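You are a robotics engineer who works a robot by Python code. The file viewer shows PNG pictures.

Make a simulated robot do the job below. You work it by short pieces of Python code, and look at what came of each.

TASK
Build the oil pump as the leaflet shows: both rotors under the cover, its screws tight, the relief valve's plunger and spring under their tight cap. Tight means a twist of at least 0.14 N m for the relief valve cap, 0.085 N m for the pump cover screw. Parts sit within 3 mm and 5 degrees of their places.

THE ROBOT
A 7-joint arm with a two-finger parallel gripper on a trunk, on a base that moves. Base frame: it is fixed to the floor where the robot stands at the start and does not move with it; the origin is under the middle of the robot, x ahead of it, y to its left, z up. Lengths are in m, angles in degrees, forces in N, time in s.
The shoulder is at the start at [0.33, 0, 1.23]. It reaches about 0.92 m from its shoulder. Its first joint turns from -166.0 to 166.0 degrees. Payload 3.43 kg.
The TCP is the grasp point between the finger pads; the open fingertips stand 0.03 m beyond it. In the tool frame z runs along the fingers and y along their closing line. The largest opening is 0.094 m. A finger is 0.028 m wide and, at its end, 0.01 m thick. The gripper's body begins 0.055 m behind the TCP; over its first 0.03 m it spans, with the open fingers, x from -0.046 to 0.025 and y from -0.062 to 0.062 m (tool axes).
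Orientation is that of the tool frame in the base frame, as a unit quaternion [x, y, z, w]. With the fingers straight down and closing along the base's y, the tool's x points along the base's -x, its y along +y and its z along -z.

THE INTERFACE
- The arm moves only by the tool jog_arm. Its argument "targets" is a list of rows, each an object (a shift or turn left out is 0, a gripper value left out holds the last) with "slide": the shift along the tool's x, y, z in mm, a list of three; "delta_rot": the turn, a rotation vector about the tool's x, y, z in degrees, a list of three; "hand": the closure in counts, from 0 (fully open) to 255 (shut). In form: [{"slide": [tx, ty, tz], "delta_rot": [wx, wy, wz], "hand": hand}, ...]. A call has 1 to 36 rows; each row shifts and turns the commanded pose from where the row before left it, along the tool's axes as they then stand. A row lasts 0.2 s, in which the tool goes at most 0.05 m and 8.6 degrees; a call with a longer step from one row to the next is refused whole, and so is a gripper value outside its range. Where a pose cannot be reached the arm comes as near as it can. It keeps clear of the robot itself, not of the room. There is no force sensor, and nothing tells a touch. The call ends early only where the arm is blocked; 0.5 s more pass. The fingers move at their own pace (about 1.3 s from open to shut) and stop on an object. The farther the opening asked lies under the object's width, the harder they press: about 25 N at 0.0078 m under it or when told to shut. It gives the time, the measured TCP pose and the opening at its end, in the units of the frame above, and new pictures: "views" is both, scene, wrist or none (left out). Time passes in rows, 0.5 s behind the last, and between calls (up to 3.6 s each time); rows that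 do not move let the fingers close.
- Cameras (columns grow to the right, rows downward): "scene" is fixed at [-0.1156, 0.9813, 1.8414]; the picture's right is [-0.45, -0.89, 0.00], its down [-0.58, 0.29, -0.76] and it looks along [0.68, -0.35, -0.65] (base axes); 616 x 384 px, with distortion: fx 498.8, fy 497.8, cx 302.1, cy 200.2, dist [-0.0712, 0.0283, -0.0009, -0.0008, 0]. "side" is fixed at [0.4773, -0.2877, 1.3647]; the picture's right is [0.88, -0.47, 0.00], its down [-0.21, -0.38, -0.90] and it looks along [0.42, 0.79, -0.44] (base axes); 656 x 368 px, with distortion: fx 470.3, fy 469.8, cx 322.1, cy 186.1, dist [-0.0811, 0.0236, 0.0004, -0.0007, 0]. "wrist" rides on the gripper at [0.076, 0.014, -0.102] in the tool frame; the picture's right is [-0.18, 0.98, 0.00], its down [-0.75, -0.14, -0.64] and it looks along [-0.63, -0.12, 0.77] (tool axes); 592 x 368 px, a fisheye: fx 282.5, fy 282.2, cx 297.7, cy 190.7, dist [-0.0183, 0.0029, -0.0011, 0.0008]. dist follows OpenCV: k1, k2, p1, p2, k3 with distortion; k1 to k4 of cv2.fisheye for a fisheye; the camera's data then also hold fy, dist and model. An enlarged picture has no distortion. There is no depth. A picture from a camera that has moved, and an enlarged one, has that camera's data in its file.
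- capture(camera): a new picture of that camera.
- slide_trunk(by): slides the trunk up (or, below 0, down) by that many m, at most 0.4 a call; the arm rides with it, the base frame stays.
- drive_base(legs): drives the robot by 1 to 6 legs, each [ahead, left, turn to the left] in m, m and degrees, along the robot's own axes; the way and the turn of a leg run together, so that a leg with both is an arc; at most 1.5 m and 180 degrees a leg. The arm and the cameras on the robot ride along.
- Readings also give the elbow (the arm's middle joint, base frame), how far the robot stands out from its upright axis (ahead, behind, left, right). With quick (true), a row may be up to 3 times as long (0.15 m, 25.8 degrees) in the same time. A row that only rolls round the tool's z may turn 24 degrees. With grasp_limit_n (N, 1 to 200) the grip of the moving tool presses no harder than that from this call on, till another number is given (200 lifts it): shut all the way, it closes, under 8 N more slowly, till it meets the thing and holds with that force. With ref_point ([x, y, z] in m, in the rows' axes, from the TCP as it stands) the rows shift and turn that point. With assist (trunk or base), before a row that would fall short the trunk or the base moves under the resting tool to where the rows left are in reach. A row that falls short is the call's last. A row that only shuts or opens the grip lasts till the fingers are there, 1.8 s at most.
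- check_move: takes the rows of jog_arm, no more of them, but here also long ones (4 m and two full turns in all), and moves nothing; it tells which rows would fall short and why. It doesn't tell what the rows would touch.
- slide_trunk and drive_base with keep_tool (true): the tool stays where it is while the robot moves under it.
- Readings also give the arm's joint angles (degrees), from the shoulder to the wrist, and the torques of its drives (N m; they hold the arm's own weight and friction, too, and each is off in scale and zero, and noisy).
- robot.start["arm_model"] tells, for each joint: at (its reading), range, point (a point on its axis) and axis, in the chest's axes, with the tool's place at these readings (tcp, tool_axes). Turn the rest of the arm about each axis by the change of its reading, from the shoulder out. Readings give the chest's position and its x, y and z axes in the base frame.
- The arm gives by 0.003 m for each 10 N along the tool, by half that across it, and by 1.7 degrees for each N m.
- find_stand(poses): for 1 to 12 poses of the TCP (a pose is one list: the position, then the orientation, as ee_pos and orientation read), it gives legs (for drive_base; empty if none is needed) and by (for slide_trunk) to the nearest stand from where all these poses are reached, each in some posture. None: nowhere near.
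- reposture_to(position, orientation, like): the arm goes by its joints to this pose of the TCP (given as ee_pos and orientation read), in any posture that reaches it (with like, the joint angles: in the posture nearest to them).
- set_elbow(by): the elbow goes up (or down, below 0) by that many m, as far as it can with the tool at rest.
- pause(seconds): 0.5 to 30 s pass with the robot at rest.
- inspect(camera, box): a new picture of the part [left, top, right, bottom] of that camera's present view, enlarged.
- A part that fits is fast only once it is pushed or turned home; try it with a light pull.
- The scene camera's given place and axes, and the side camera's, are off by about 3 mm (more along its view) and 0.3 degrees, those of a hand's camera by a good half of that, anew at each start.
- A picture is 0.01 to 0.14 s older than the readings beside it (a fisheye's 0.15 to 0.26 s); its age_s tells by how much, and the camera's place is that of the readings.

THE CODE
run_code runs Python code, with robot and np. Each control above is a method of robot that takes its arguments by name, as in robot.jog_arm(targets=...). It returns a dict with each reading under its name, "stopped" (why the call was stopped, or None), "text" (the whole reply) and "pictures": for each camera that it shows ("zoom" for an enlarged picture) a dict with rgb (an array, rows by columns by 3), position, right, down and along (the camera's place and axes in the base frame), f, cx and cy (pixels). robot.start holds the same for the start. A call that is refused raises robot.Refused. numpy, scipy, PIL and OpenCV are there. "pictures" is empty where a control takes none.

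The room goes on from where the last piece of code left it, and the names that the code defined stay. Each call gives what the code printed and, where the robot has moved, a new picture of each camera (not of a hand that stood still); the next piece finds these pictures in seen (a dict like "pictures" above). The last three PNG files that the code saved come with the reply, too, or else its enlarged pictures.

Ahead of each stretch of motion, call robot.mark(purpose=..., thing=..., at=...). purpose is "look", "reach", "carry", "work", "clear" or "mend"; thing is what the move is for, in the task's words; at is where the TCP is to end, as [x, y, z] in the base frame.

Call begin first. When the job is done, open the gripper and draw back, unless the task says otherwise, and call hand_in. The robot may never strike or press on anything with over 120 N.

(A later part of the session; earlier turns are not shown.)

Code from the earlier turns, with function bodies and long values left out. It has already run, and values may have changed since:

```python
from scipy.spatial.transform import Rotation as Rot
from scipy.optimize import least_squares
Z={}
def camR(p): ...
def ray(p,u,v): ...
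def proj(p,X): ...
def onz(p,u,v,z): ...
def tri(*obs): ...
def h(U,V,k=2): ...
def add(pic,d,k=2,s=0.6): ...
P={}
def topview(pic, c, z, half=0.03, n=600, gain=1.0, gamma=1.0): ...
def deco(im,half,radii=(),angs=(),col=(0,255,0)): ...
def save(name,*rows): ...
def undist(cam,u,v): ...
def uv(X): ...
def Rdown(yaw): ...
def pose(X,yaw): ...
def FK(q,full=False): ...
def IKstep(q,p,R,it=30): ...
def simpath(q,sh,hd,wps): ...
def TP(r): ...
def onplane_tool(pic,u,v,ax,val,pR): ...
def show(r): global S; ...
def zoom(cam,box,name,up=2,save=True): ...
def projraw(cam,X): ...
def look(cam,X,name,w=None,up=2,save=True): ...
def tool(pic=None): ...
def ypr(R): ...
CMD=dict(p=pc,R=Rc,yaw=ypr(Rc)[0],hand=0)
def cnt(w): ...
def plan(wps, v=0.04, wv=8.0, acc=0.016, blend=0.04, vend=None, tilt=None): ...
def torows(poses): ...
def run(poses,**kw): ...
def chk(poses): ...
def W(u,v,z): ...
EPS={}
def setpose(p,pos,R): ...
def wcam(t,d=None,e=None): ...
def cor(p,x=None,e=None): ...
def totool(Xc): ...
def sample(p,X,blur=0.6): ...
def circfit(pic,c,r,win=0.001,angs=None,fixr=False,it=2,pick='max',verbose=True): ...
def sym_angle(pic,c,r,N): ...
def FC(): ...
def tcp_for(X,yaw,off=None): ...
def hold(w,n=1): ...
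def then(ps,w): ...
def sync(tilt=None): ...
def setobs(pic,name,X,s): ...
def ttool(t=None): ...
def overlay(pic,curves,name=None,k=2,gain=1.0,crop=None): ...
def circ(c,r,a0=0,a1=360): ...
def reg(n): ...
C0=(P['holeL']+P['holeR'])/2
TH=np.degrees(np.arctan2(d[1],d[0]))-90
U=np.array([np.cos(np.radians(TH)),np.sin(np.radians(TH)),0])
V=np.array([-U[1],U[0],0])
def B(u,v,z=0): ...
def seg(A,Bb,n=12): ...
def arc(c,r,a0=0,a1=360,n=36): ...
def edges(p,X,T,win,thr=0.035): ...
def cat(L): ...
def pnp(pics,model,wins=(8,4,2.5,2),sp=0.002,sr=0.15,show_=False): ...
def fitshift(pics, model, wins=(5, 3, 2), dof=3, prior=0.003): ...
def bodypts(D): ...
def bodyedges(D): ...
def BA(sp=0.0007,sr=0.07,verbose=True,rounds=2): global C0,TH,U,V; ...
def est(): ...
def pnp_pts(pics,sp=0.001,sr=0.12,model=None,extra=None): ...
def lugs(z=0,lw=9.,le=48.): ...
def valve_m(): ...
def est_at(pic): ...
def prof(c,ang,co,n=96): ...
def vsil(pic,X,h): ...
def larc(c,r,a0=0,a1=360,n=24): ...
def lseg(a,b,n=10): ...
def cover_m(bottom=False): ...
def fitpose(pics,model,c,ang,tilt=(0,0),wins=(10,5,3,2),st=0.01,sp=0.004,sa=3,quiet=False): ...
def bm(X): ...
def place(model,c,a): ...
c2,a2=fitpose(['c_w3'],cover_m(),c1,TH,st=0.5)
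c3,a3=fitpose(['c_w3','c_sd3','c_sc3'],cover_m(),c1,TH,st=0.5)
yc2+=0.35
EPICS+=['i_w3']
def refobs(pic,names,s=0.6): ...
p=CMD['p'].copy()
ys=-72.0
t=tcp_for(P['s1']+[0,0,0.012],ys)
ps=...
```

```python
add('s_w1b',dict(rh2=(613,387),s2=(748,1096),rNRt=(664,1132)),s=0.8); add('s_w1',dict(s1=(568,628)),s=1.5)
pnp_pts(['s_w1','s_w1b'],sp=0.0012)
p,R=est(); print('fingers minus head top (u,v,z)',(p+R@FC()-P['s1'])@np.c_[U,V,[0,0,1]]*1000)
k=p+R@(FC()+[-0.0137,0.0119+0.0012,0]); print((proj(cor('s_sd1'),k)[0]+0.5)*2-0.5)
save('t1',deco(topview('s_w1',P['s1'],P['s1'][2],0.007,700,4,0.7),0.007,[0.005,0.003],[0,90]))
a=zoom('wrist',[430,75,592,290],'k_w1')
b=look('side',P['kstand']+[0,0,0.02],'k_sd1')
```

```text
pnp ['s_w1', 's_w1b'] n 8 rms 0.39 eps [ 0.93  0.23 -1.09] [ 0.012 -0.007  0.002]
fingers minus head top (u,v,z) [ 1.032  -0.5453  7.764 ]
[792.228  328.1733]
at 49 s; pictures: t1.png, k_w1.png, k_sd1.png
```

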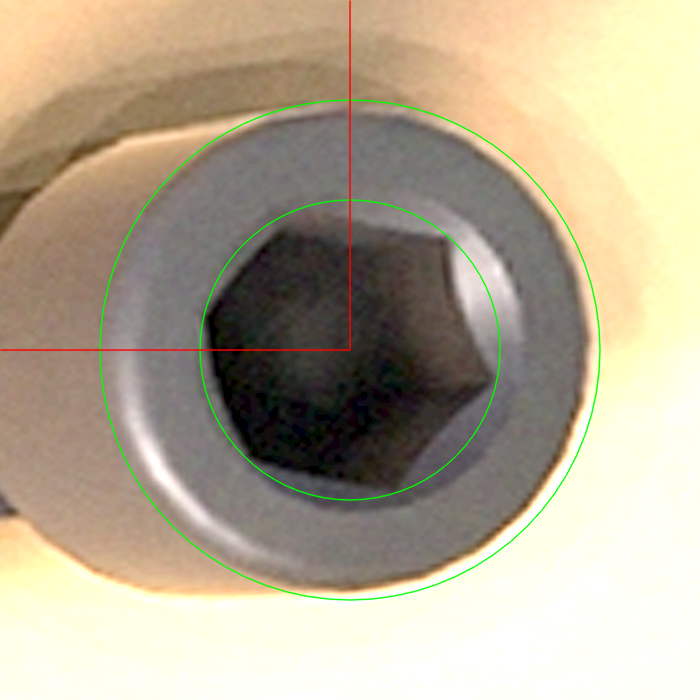

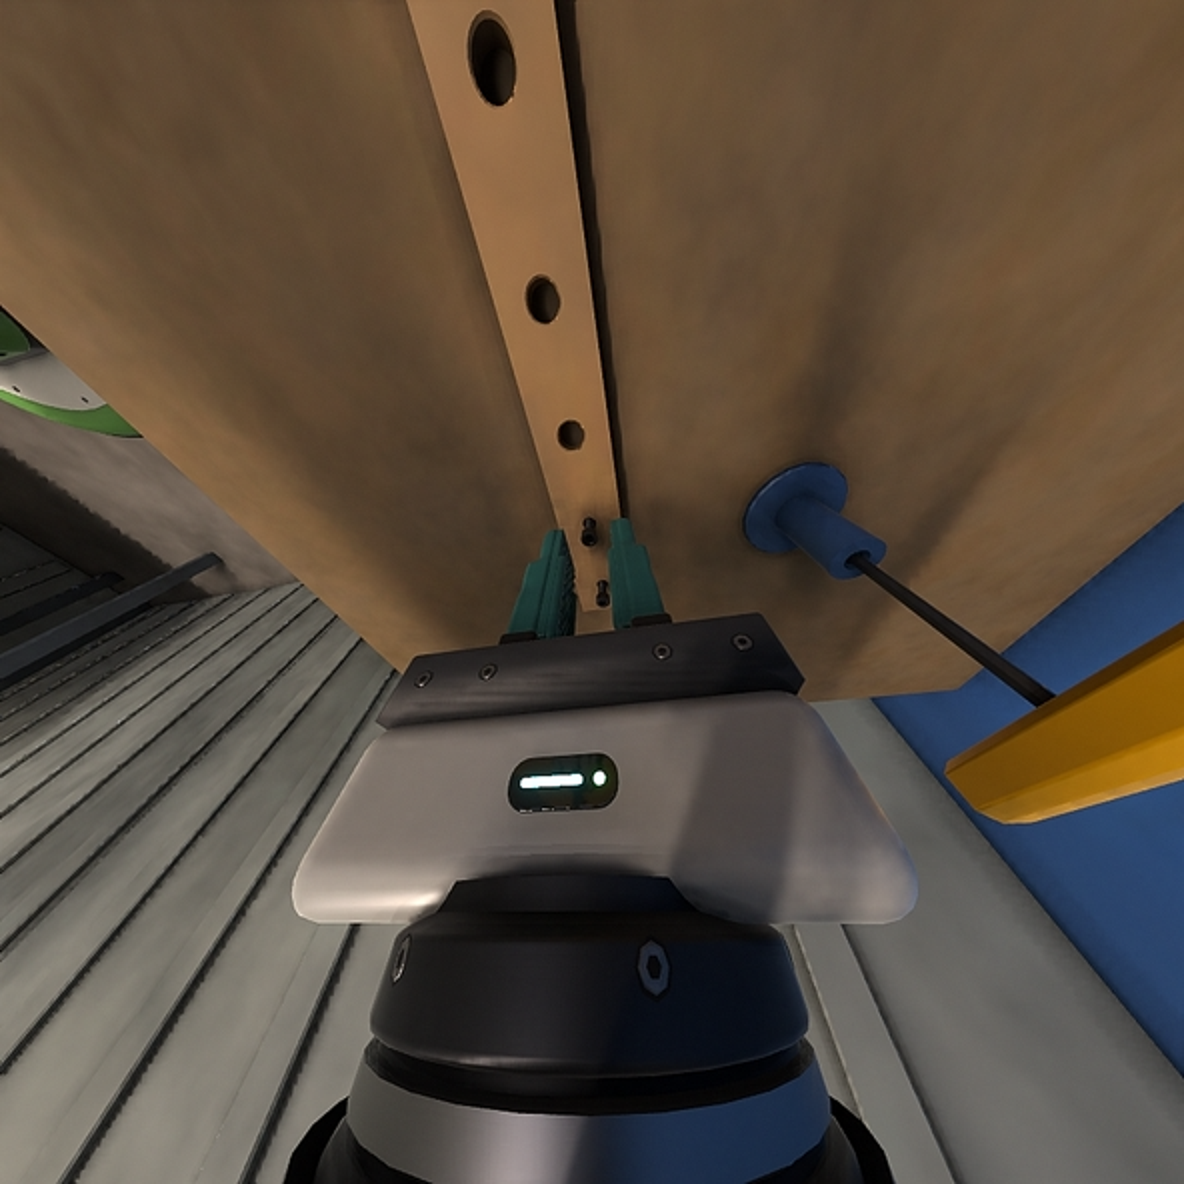

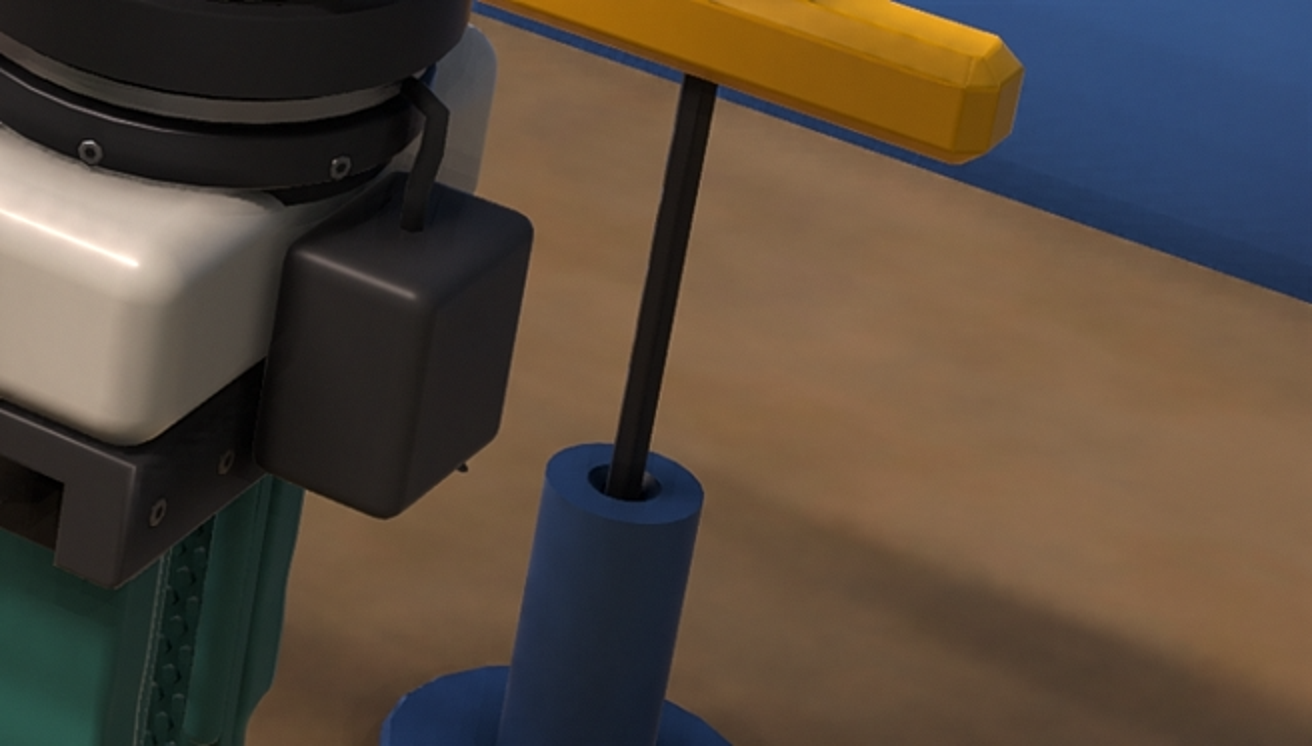

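```python
g=CMD['p']+(-1.0*U+0.5*V)/1000-[0,0,0.0146]
ps=plan([(g,ys,0.02)],v=0.008,acc=0.005)
r=run(then(ps,0.0))
a=look('wrist',P['s1'],'s_w2',w=98)
b=look('side',P['s1'],'s_sd2')
```

```text
t 50.8 stop None pos [0.9701 0.1935 0.8967] yaw/tilt [-72.18   0.16   0.03] w 0.0087 
  q [85.6, 82.0, -114.3, 85.6, -96.6, 65.4, -87.4] 
  tau [0.92, 27.81, 7.87, 1.44, 1.29, -0.18, -0.1] elbow [-0.227 -0.381  1.244] chest [0.5351, 0.3886, 1.3078]
  rows 4 cam-tool [0.9703 0.1925 0.8972] [-72.21   0.14  -0.06] minus cmd (mm) [-0.16  0.78 -0.03]
at 51 s; pictures: scene, wrist, side, s_w2.png, s_sd2.png
```

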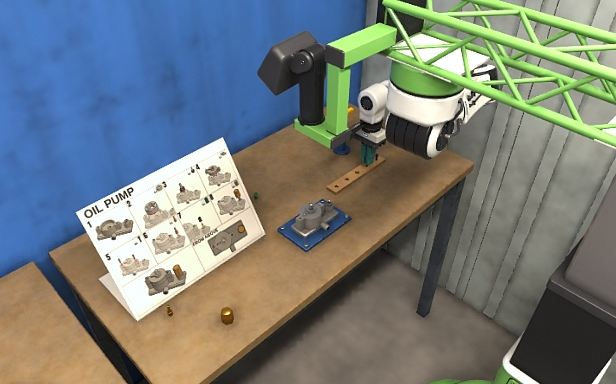

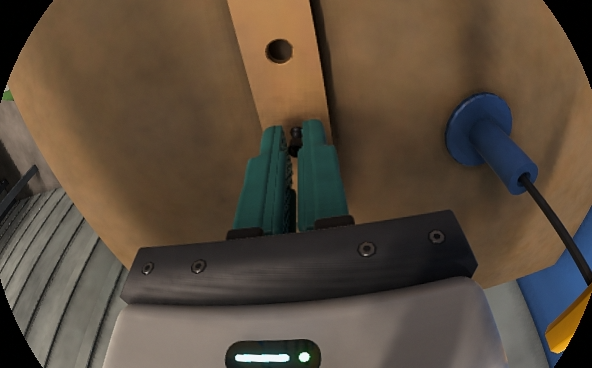

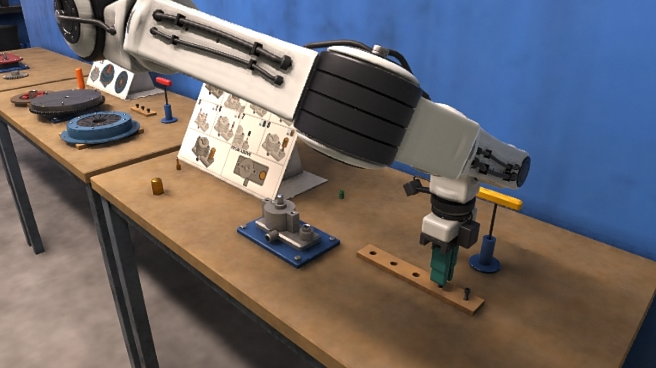

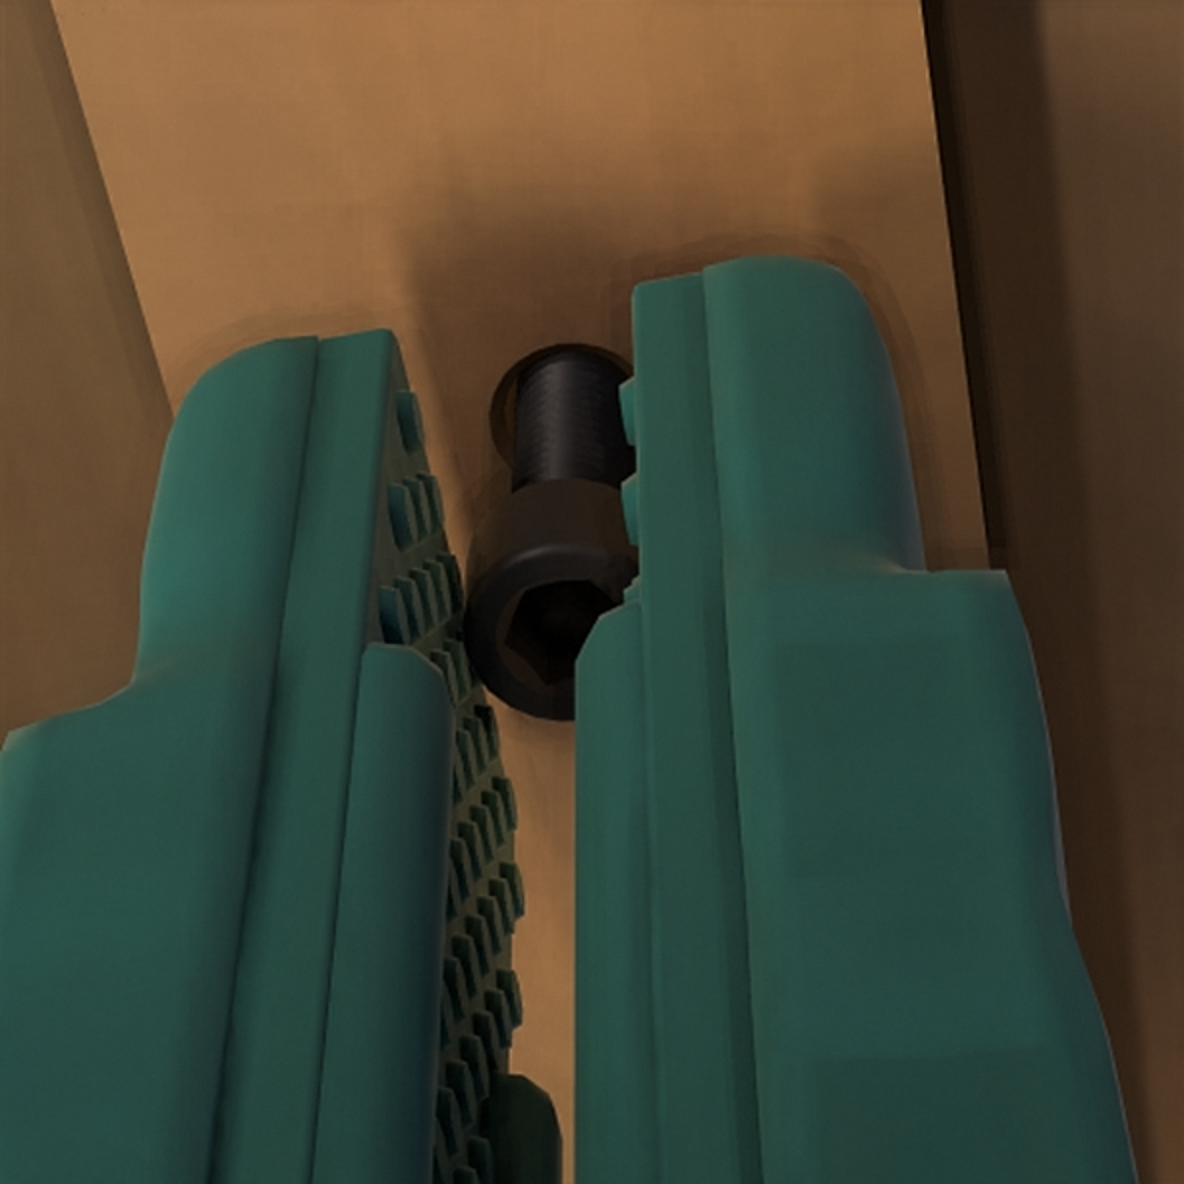

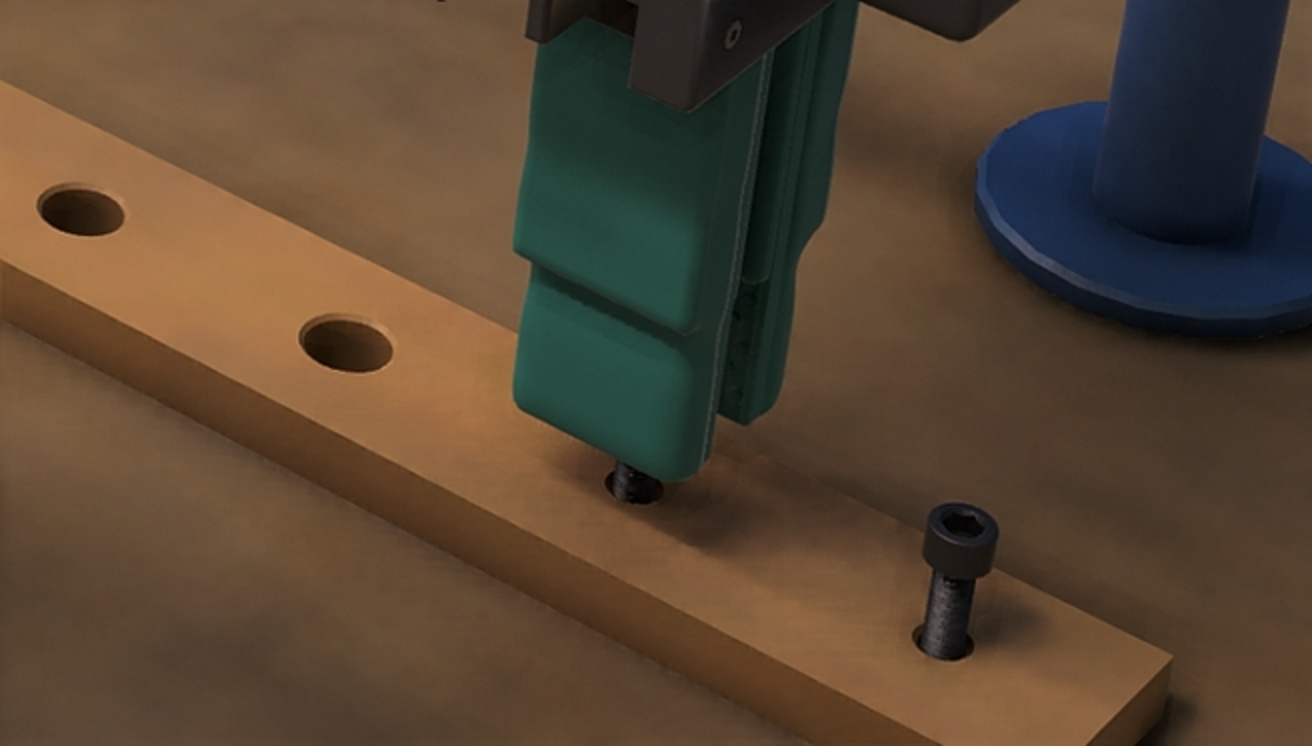

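```python
p=CMD['p'].copy(); y1=52.0
hR=B(-0.1,-39.1,17); hL=B(-0.2,38.9,17)
t=tcp_for(hR+[0,0,0.006+0.0255],y1); print(t)
ps=plan([([p[0],p[1],0.925],ys,None),([p[0]-0.02,p[1]+0.03,0.985],ys+25,None),([t[0],t[1],0.995],y1-4,None),(t,y1,None)],blend=[0.012,0.04,0.02],v=0.04,wv=8.5,acc=0.012)
chk(ps)
robot.mark(purpose='carry',thing='pump cover screw',at=list(t-[0,0,0.023]))
r=run(ps)
a=look('wrist',hR+[0,0,0.01],'s_w3',w=170)
b=look('side',hR+[0,0,0.005],'s_sd3')
b=look('scene',hR+[0,0,0.005],'s_sc3')
```

```text
[0.812  0.457  0.9692]
18 every row is in reach
t 54.8 stop None pos [0.8124 0.4581 0.9684] yaw/tilt [52.05 -0.25  0.26] w 0.0087 
  q [62.6, 90.0, -115.7, 128.3, -106.6, 69.7, -146.0] 
  tau [1.47, 21.58, 6.21, 2.25, 1.4, -0.24, -0.17] elbow [-0.088 -0.33   1.293] chest [0.5345, 0.3884, 1.311]
  rows 18 cam-tool [0.8127 0.4581 0.9678] [51.98 -0.37  0.24] minus cmd (mm) [ 0.68  1.18 -1.37]
at 55 s; pictures: scene, wrist, side, s_w3.png, s_sd3.png, s_sc3.png
```

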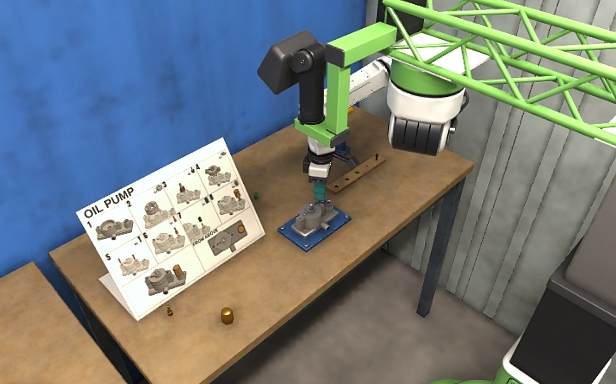

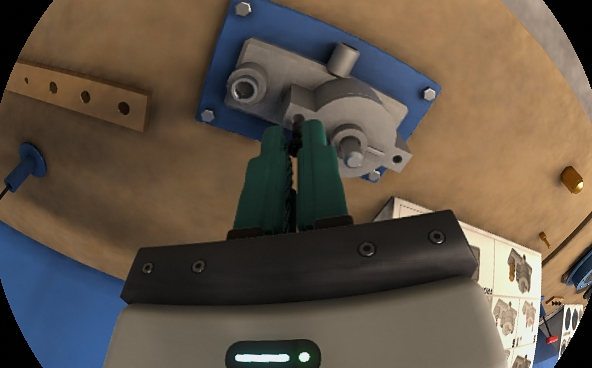

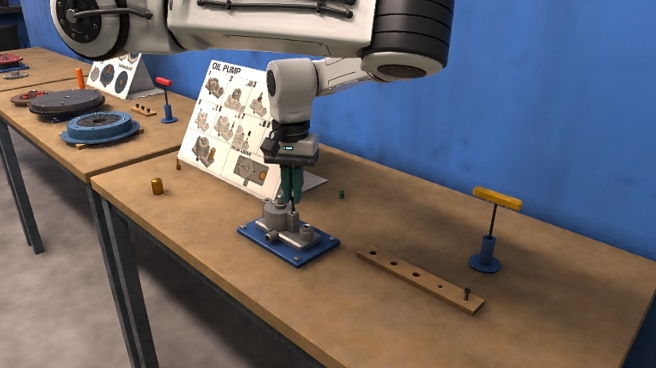

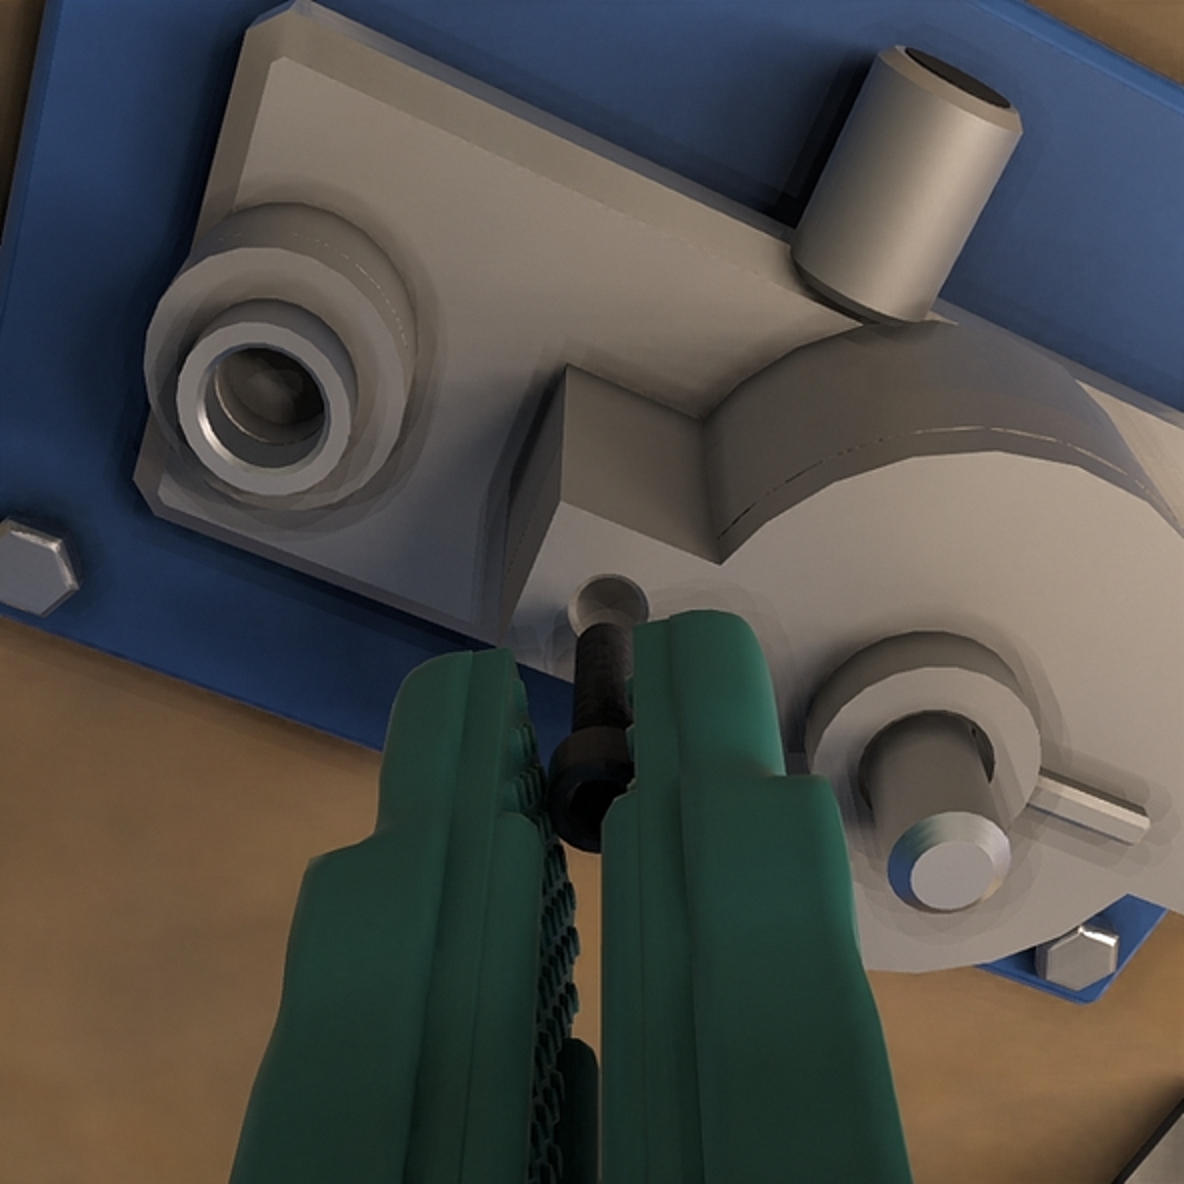

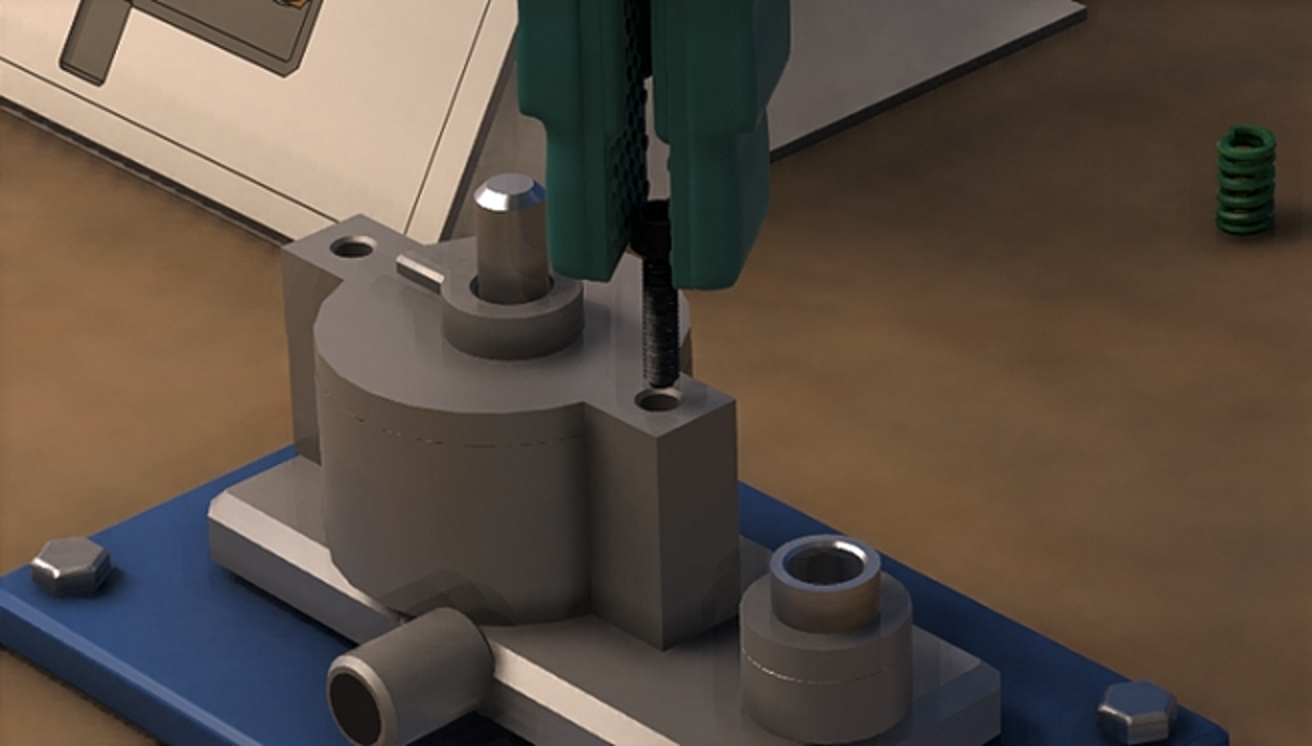

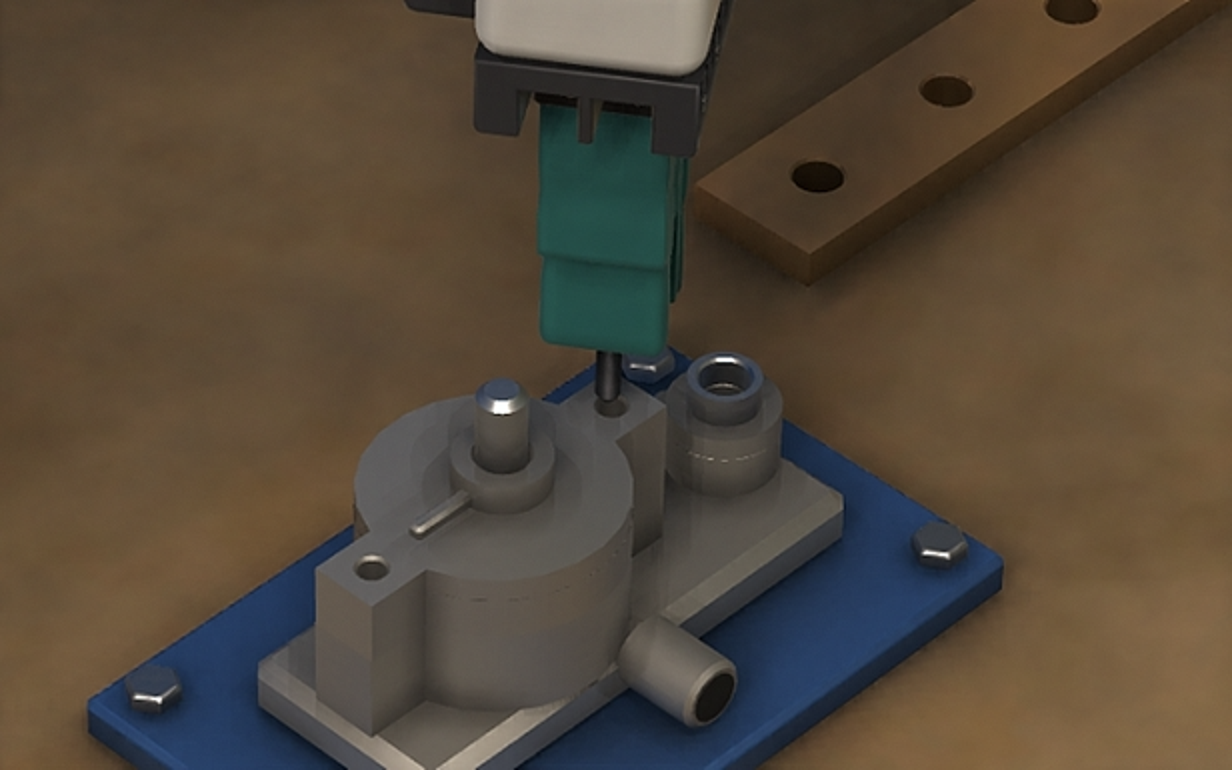

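```python
def cylfit(spec,c,r,tilt=(0,0),wins=(6,3,2),st=2.0,fitr=True):
    # spec: {picture:(z0,z1,sides)} heights in m above c; returns the axis point at c's height and the lean (du/dz, dv/dz) in degrees
    x0=np.r_[c[:2],np.radians(tilt),r]; x=x0.copy(); sg=np.r_[0.005,0.005,np.radians([st,st]),0.0003 if fitr else 1e-6]
    def pts(x,n):
        z0,z1,*sd=spec[n]; zz=np.linspace(z0,z1,24); d=np.array([0,0,1.])+x[2]*U+x[3]*V
        A=np.r_[x[:2],c[2]]+zz[:,None]*d; o=cor(n)['position']; w=A-o; s=np.cross(d,w); s/=np.linalg.norm(s,axis=1)[:,None]
        sd=sd[0] if sd else (1,-1)
        return np.vstack([A+k*x[4]*s for k in sd]),np.tile(d,(24*len(sd),1))
    for win in wins:
        D=[(n,cor(n))+edges(cor(n),*pts(x,n),win) for n in spec]
        def f(x):
            d=np.concatenate([((proj(p,pts(x,n)[0][ok])-q[ok])*nn[ok]).sum(1) for n,p,q,nn,ok in D])/(0.5*max(1,win/2))
            return np.r_[0.6*np.sign(d)*np.sqrt(np.log1p(d*d)),(x-x0)/sg]
        s=least_squares(f,x,x_scale=[1e-3,1e-3,1e-2,1e-2,1e-3]); x=s.x
    out=np.r_[x[:2],c[2]]
    print('cyl',list(spec),'n',len(s.fun)-5,'inl',int((np.abs(s.fun[:-5])<0.6).sum()),'body mm',np.round(bm(out),2),'lean',np.round(np.degrees(x[2:4]),2),'r',round(x[4]*1000,2))
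    return out,np.degrees(x[2:4])
c1,a1=fitpose(['s_sd3','s_sc3'],cover_m(),B(0,0,17),TH,wins=(4,2))
covP=(c1,a1); hR=place(np.array([0,-39.,0]),c1,a1); hL=place(np.array([0,39.,0]),c1,a1); print(bm(hR),bm(hL))
def covmodel():
    X,T=cover_m(); return [(place(X,*covP),T@Rot.from_euler('ZYX',covP[1],degrees=True).as_matrix().T)]
pnp_pts('s_w3',model=covmodel()+valve_m(),sp=0.0012)
tip=hR+[0,0,0.005]
ax,ln=cylfit({'s_sd3':(0.001,0.018),'s_sc3':(0.002,0.012)},tip,0.003)
ax,ln=cylfit({'s_sd3':(0.001,0.018),'s_sc3':(0.002,0.012),'s_w3':(0.002,0.02,(1,))},tip,0.003)
p,R=est(); print('fingers',bm(p+R@FC()))
cv=[circ(hR,0.0042),circ(ax,0.003),circ(ax+[0,0,0.025]+0.025*(np.radians(ln[0])*U+np.radians(ln[1])*V),0.005)]
save('t2',[overlay(n,cv,k=k,gain=2,crop=(tip+[0,0,0.008],300)) for n,k in(('s_sc3',8),('s_sd3',5),('s_w3',4))])
```

```text
pose ['s_sd3', 's_sc3'] n 324 inl 274 c [0.8006 0.494  0.9078] body mm [-0.19 -0.05 17.03] ang [17.83 -0.    0.  ]
[ -0.1104 -39.0469  17.0261] [-0.277  38.953  17.0284]
pnp ['s_w3'] n 138 rms 0.38 eps [ 0.82 -0.96 -0.22] [ 0.02   0.053 -0.254]
cyl ['s_sd3', 's_sc3'] n 88 inl 84 body mm [  0.81 -38.48  22.03] lean [ 0.74 -1.21] r 2.92
cyl ['s_sd3', 's_sc3', 's_w3'] n 88 inl 84 body mm [  0.81 -38.48  22.03] lean [ 0.74 -1.21] r 2.92
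fingers [  1.5261 -39.382   46.8702]
at 55 s; pictures: t2.png
```

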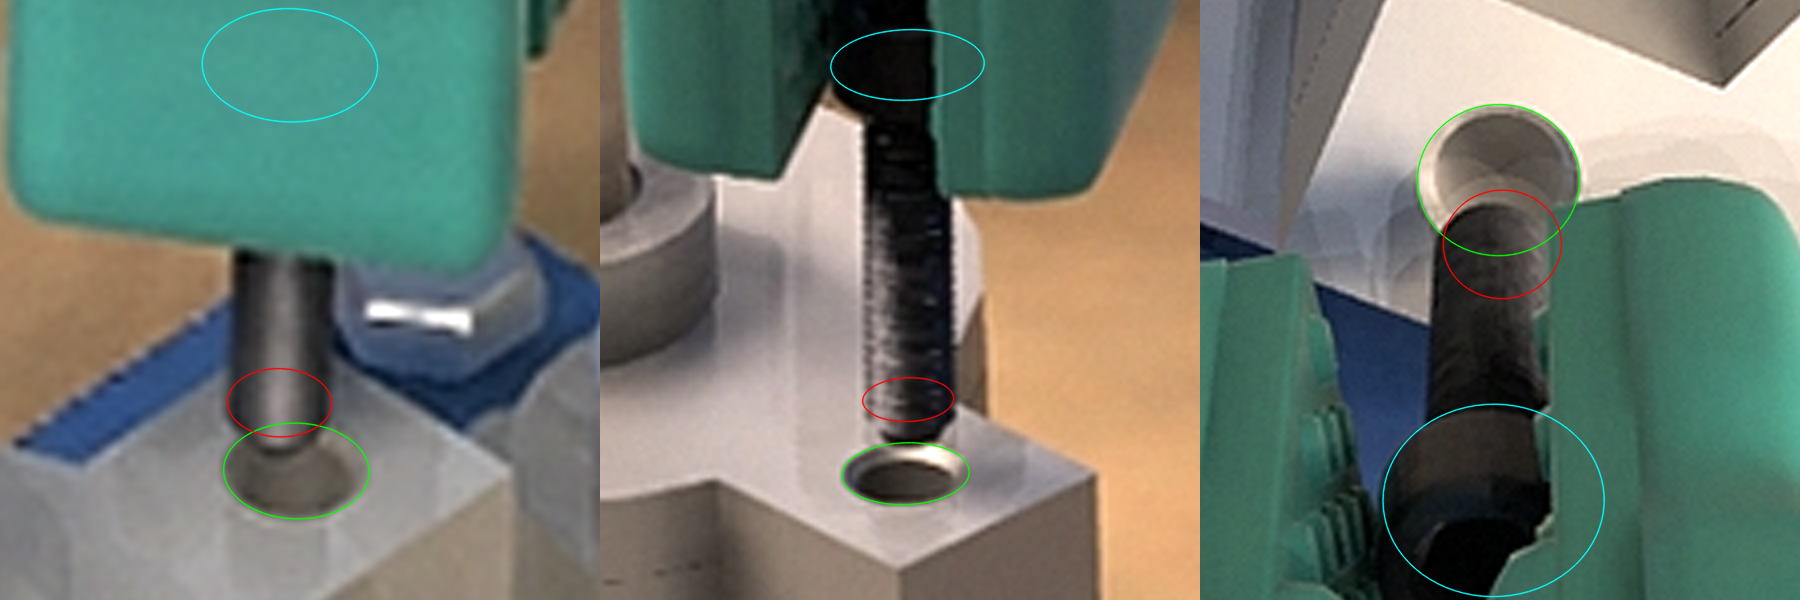

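```python
p=CMD['p']+(-1.2*U-0.35*V)/1000
ps=[(p-[0,0,d/1000],y1,None) for d in (0.5,2,4.5,8,12,16,19,21)]
r=run(ps)
a=look('wrist',hR+[0,0,0.01],'s_w4',w=170)
b=look('side',hR+[0,0,0.005],'s_sd4')
pnp_pts('s_w4',model=covmodel()+valve_m(),sp=0.0012)
p,R=est(); print('fingers',bm(p+R@FC()))
```

```text
t 56.7 stop None pos [0.8114 0.4563 0.948 ] yaw/tilt [51.95 -0.25  0.26] w 0.0087 
  q [62.1, 88.3, -118.1, 127.2, -109.2, 68.7, -145.5] 
  tau [1.0, 21.01, 6.09, 2.56, 1.28, -0.27, -0.06] elbow [-0.089 -0.334  1.281] chest [0.5345, 0.3883, 1.3109]
  rows 8 cam-tool [0.8105 0.456  0.9483] [52.01 -0.32  0.13] minus cmd (mm) [-0.49 -0.29  0.09]
pnp ['s_w4'] n 111 rms 0.44 eps [ 0.47  0.22 -0.36] [ 0.097  0.06  -0.085]
fingers [ -1.2597 -39.2184  27.2606]
at 57 s; pictures: scene, wrist, side, s_w4.png, s_sd4.png
```

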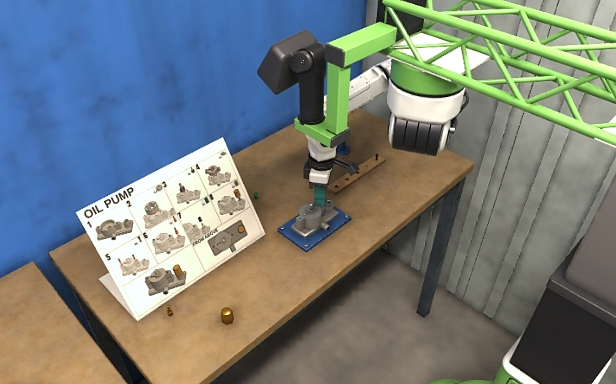

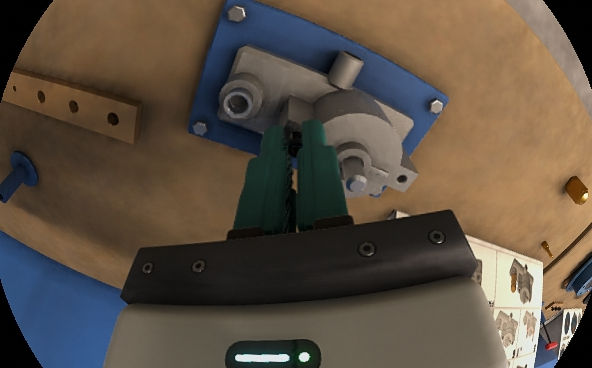

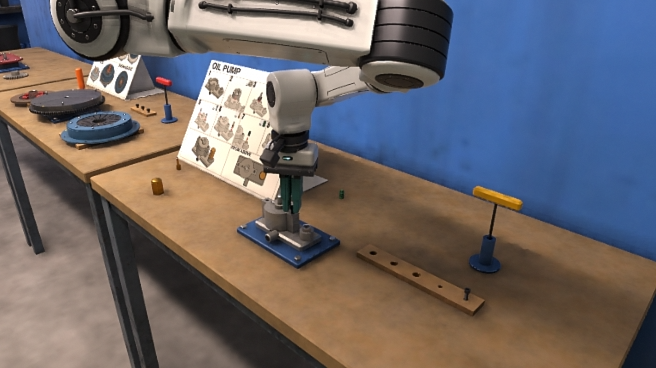

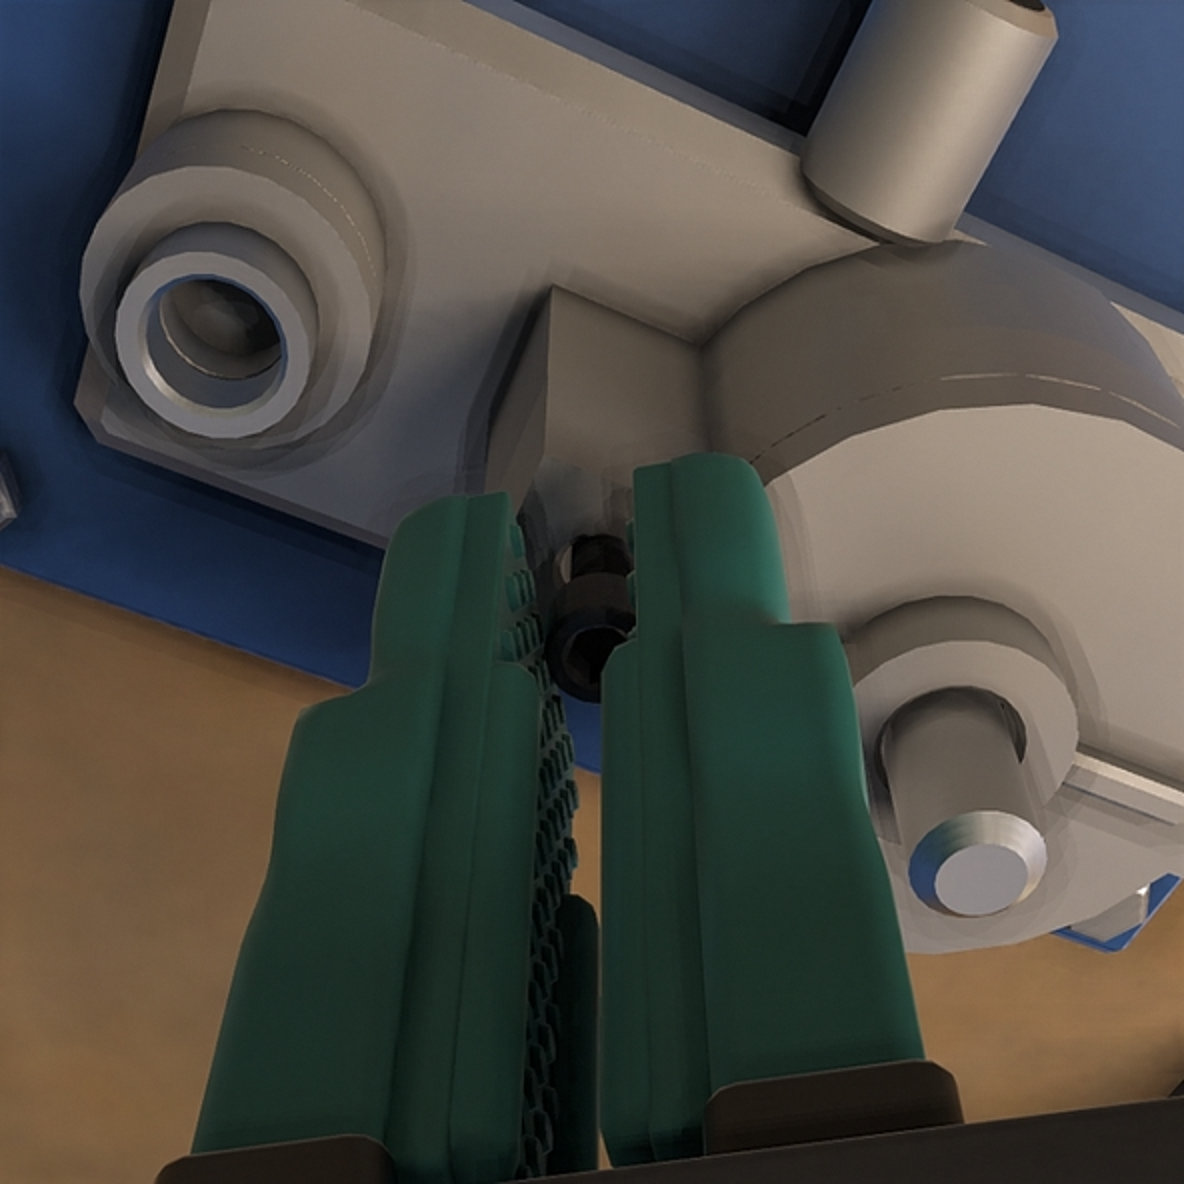

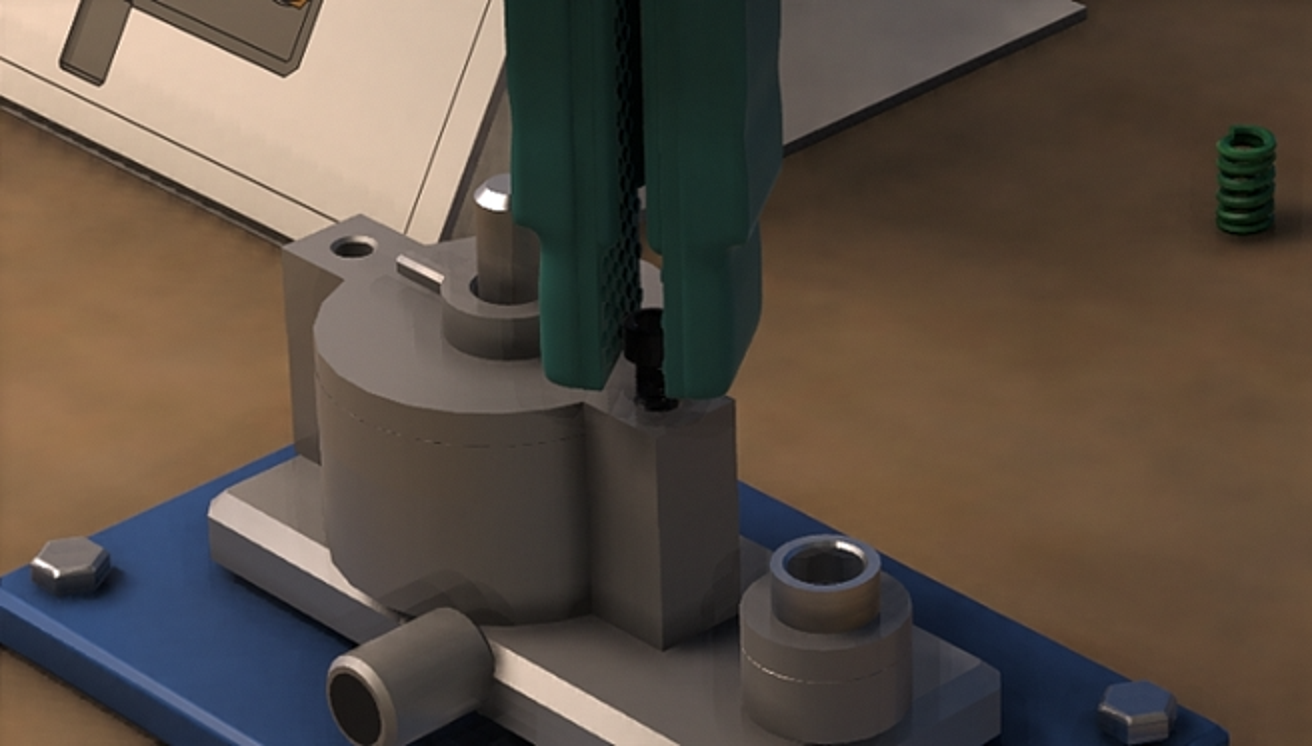

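```python
def fing(name,hole,model=None,w=170,up=1,save=False):
    look('wrist',hole+[0,0,0.01],name,w=w,save=save,up=up)
    pnp_pts(name,model=(covmodel()+valve_m()) if model is None else model,sp=0.0012)
    p,R=est(); f=p+R@FCT; print('   fingers',np.round(bm(f),2),'tilt',np.round(ypr(R),2)); return f
FCT=FC()+[0,0.0004,0]
p=CMD['p']+(0.9*U)/1000
robot.mark(purpose='work',thing='pump cover screw',at=list(p-[0,0,0.003]))
r=run([(p-[0,0,d/1000],y1,None) for d in (0.3,1.3,2.3,3.0)])
f=fing('s_w5',hR)
b=look('side',hR+[0,0,0.005],'s_sd5')
rows=[{'slide':[0,0,0.1],'delta_rot':[0,0,24]}]*13
print(robot.check_move(targets=rows)['text'])
```

```text
t 57.7 stop None pos [0.8125 0.4565 0.9435] yaw/tilt [51.95 -0.25  0.26] w 0.0087 
  q [62.0, 88.0, -118.5, 126.7, -109.6, 68.5, -145.7] 
  tau [1.05, 20.88, 6.08, 2.51, 1.23, -0.17, -0.17] elbow [-0.084 -0.332  1.28 ] chest [0.5345, 0.3884, 1.3109]
  rows 4 cam-tool [0.8123 0.4561 0.9445] [51.79 -0.29  0.09] minus cmd (mm) [ 0.47 -0.48 -0.74]
pnp ['s_w5'] n 107 rms 0.45 eps [-0.81 -0.    0.05] [0.083 0.022 0.062]
   fingers [ -1.02 -39.08  23.86] tilt [51.85 -0.34  0.15]
every row is in reach
at 58 s; pictures: scene, wrist, side, s_sd5.png
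```

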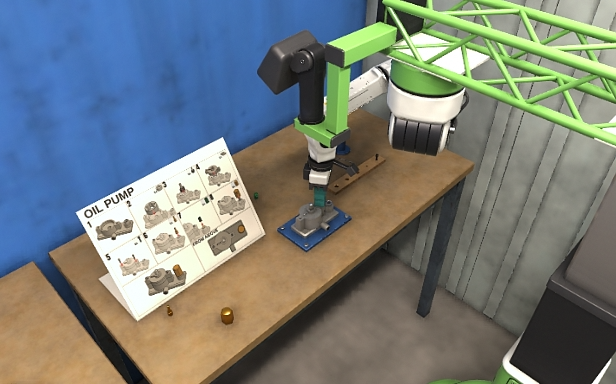

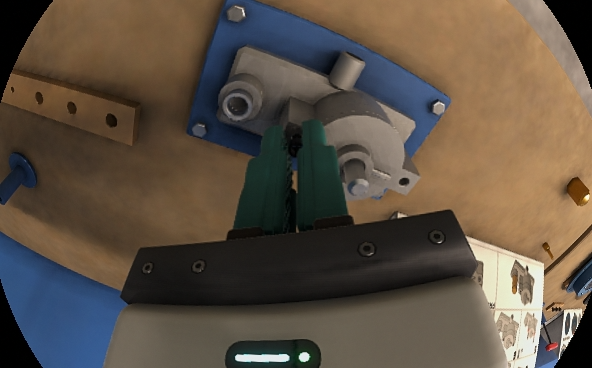

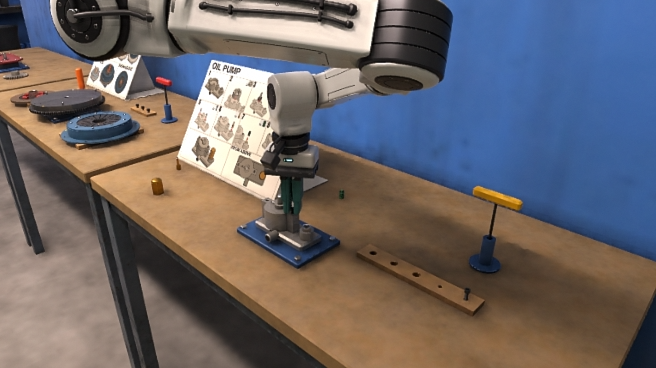

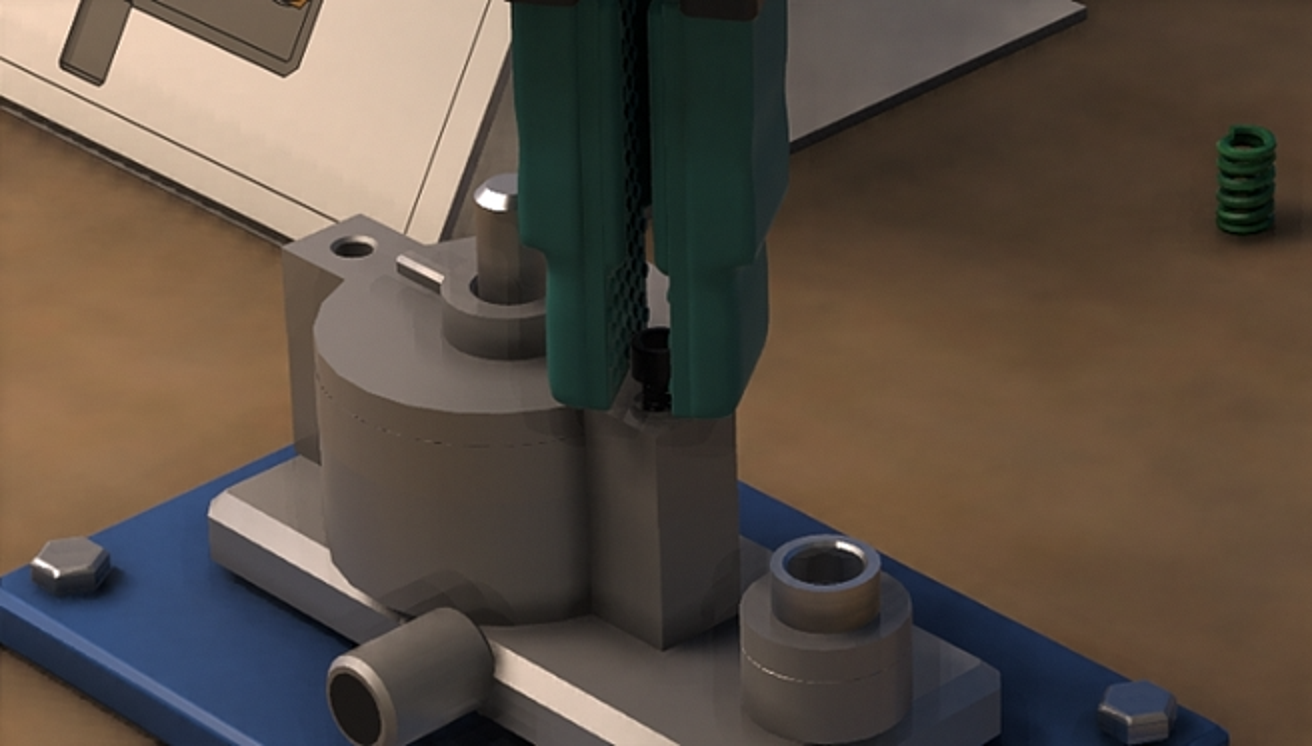

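```python
def recover(tag,c=None):
    global covP
    look('side',B(0,0,12),'cv_sd'+tag,save=False);look('scene',B(0,0,12),'cv_sc'+tag,save=False)
    covP=fitpose(['cv_sd'+tag,'cv_sc'+tag],cover_m(),covP[0],covP[1][0],wins=(4,2.5,2))
recover('1'); f=fing('s_w5',hR)
p=CMD['p'].copy()
r=run([(p-[0,0,d/1000],y1,None) for d in (1.2,2.4,3.3,4.0)])
recover('2'); f=fing('s_w6',hR)
b=look('side',hR+[0,0,0.005],'s_sd6')
```

```text
pose ['cv_sd1', 'cv_sc1'] n 240 inl 210 c [0.8006 0.494  0.9078] body mm [-0.24 -0.01 17.01] ang [17.75 -0.    0.  ]
pnp ['s_w5'] n 106 rms 0.43 eps [-0.86  0.02  0.09] [0.061 0.012 0.087]
   fingers [ -1.07 -39.07  23.89] tilt [51.88 -0.33  0.13]
t 58.6 stop None pos [0.8119 0.4571 0.9429] yaw/tilt [51.8  -0.2   0.16] w 0.0087 
  q [61.9, 87.8, -118.6, 126.5, -109.7, 68.4, -145.6] 
  tau [0.54, 20.58, 5.45, 2.37, 0.86, -0.33, -0.08] elbow [-0.085 -0.336  1.276] chest [0.5344, 0.3882, 1.3111]
  rows 4 cam-tool [0.8116 0.4566 0.9428] [51.77 -0.29  0.24] minus cmd (mm) [-0.23  0.08  1.62]
pose ['cv_sd2', 'cv_sc2'] n 232 inl 197 c [0.8005 0.494  0.9078] body mm [-0.25 -0.   17.  ] ang [17.74 -0.    0.  ]
pnp ['s_w6'] n 104 rms 0.44 eps [ 0.4  -0.08 -1.02] [-0.013 -0.004  0.103]
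   fingers [ -0.47 -38.89  21.1 ] tilt [51.87 -0.28  0.23]
at 59 s; pictures: scene, wrist, side, s_sd6.png
```

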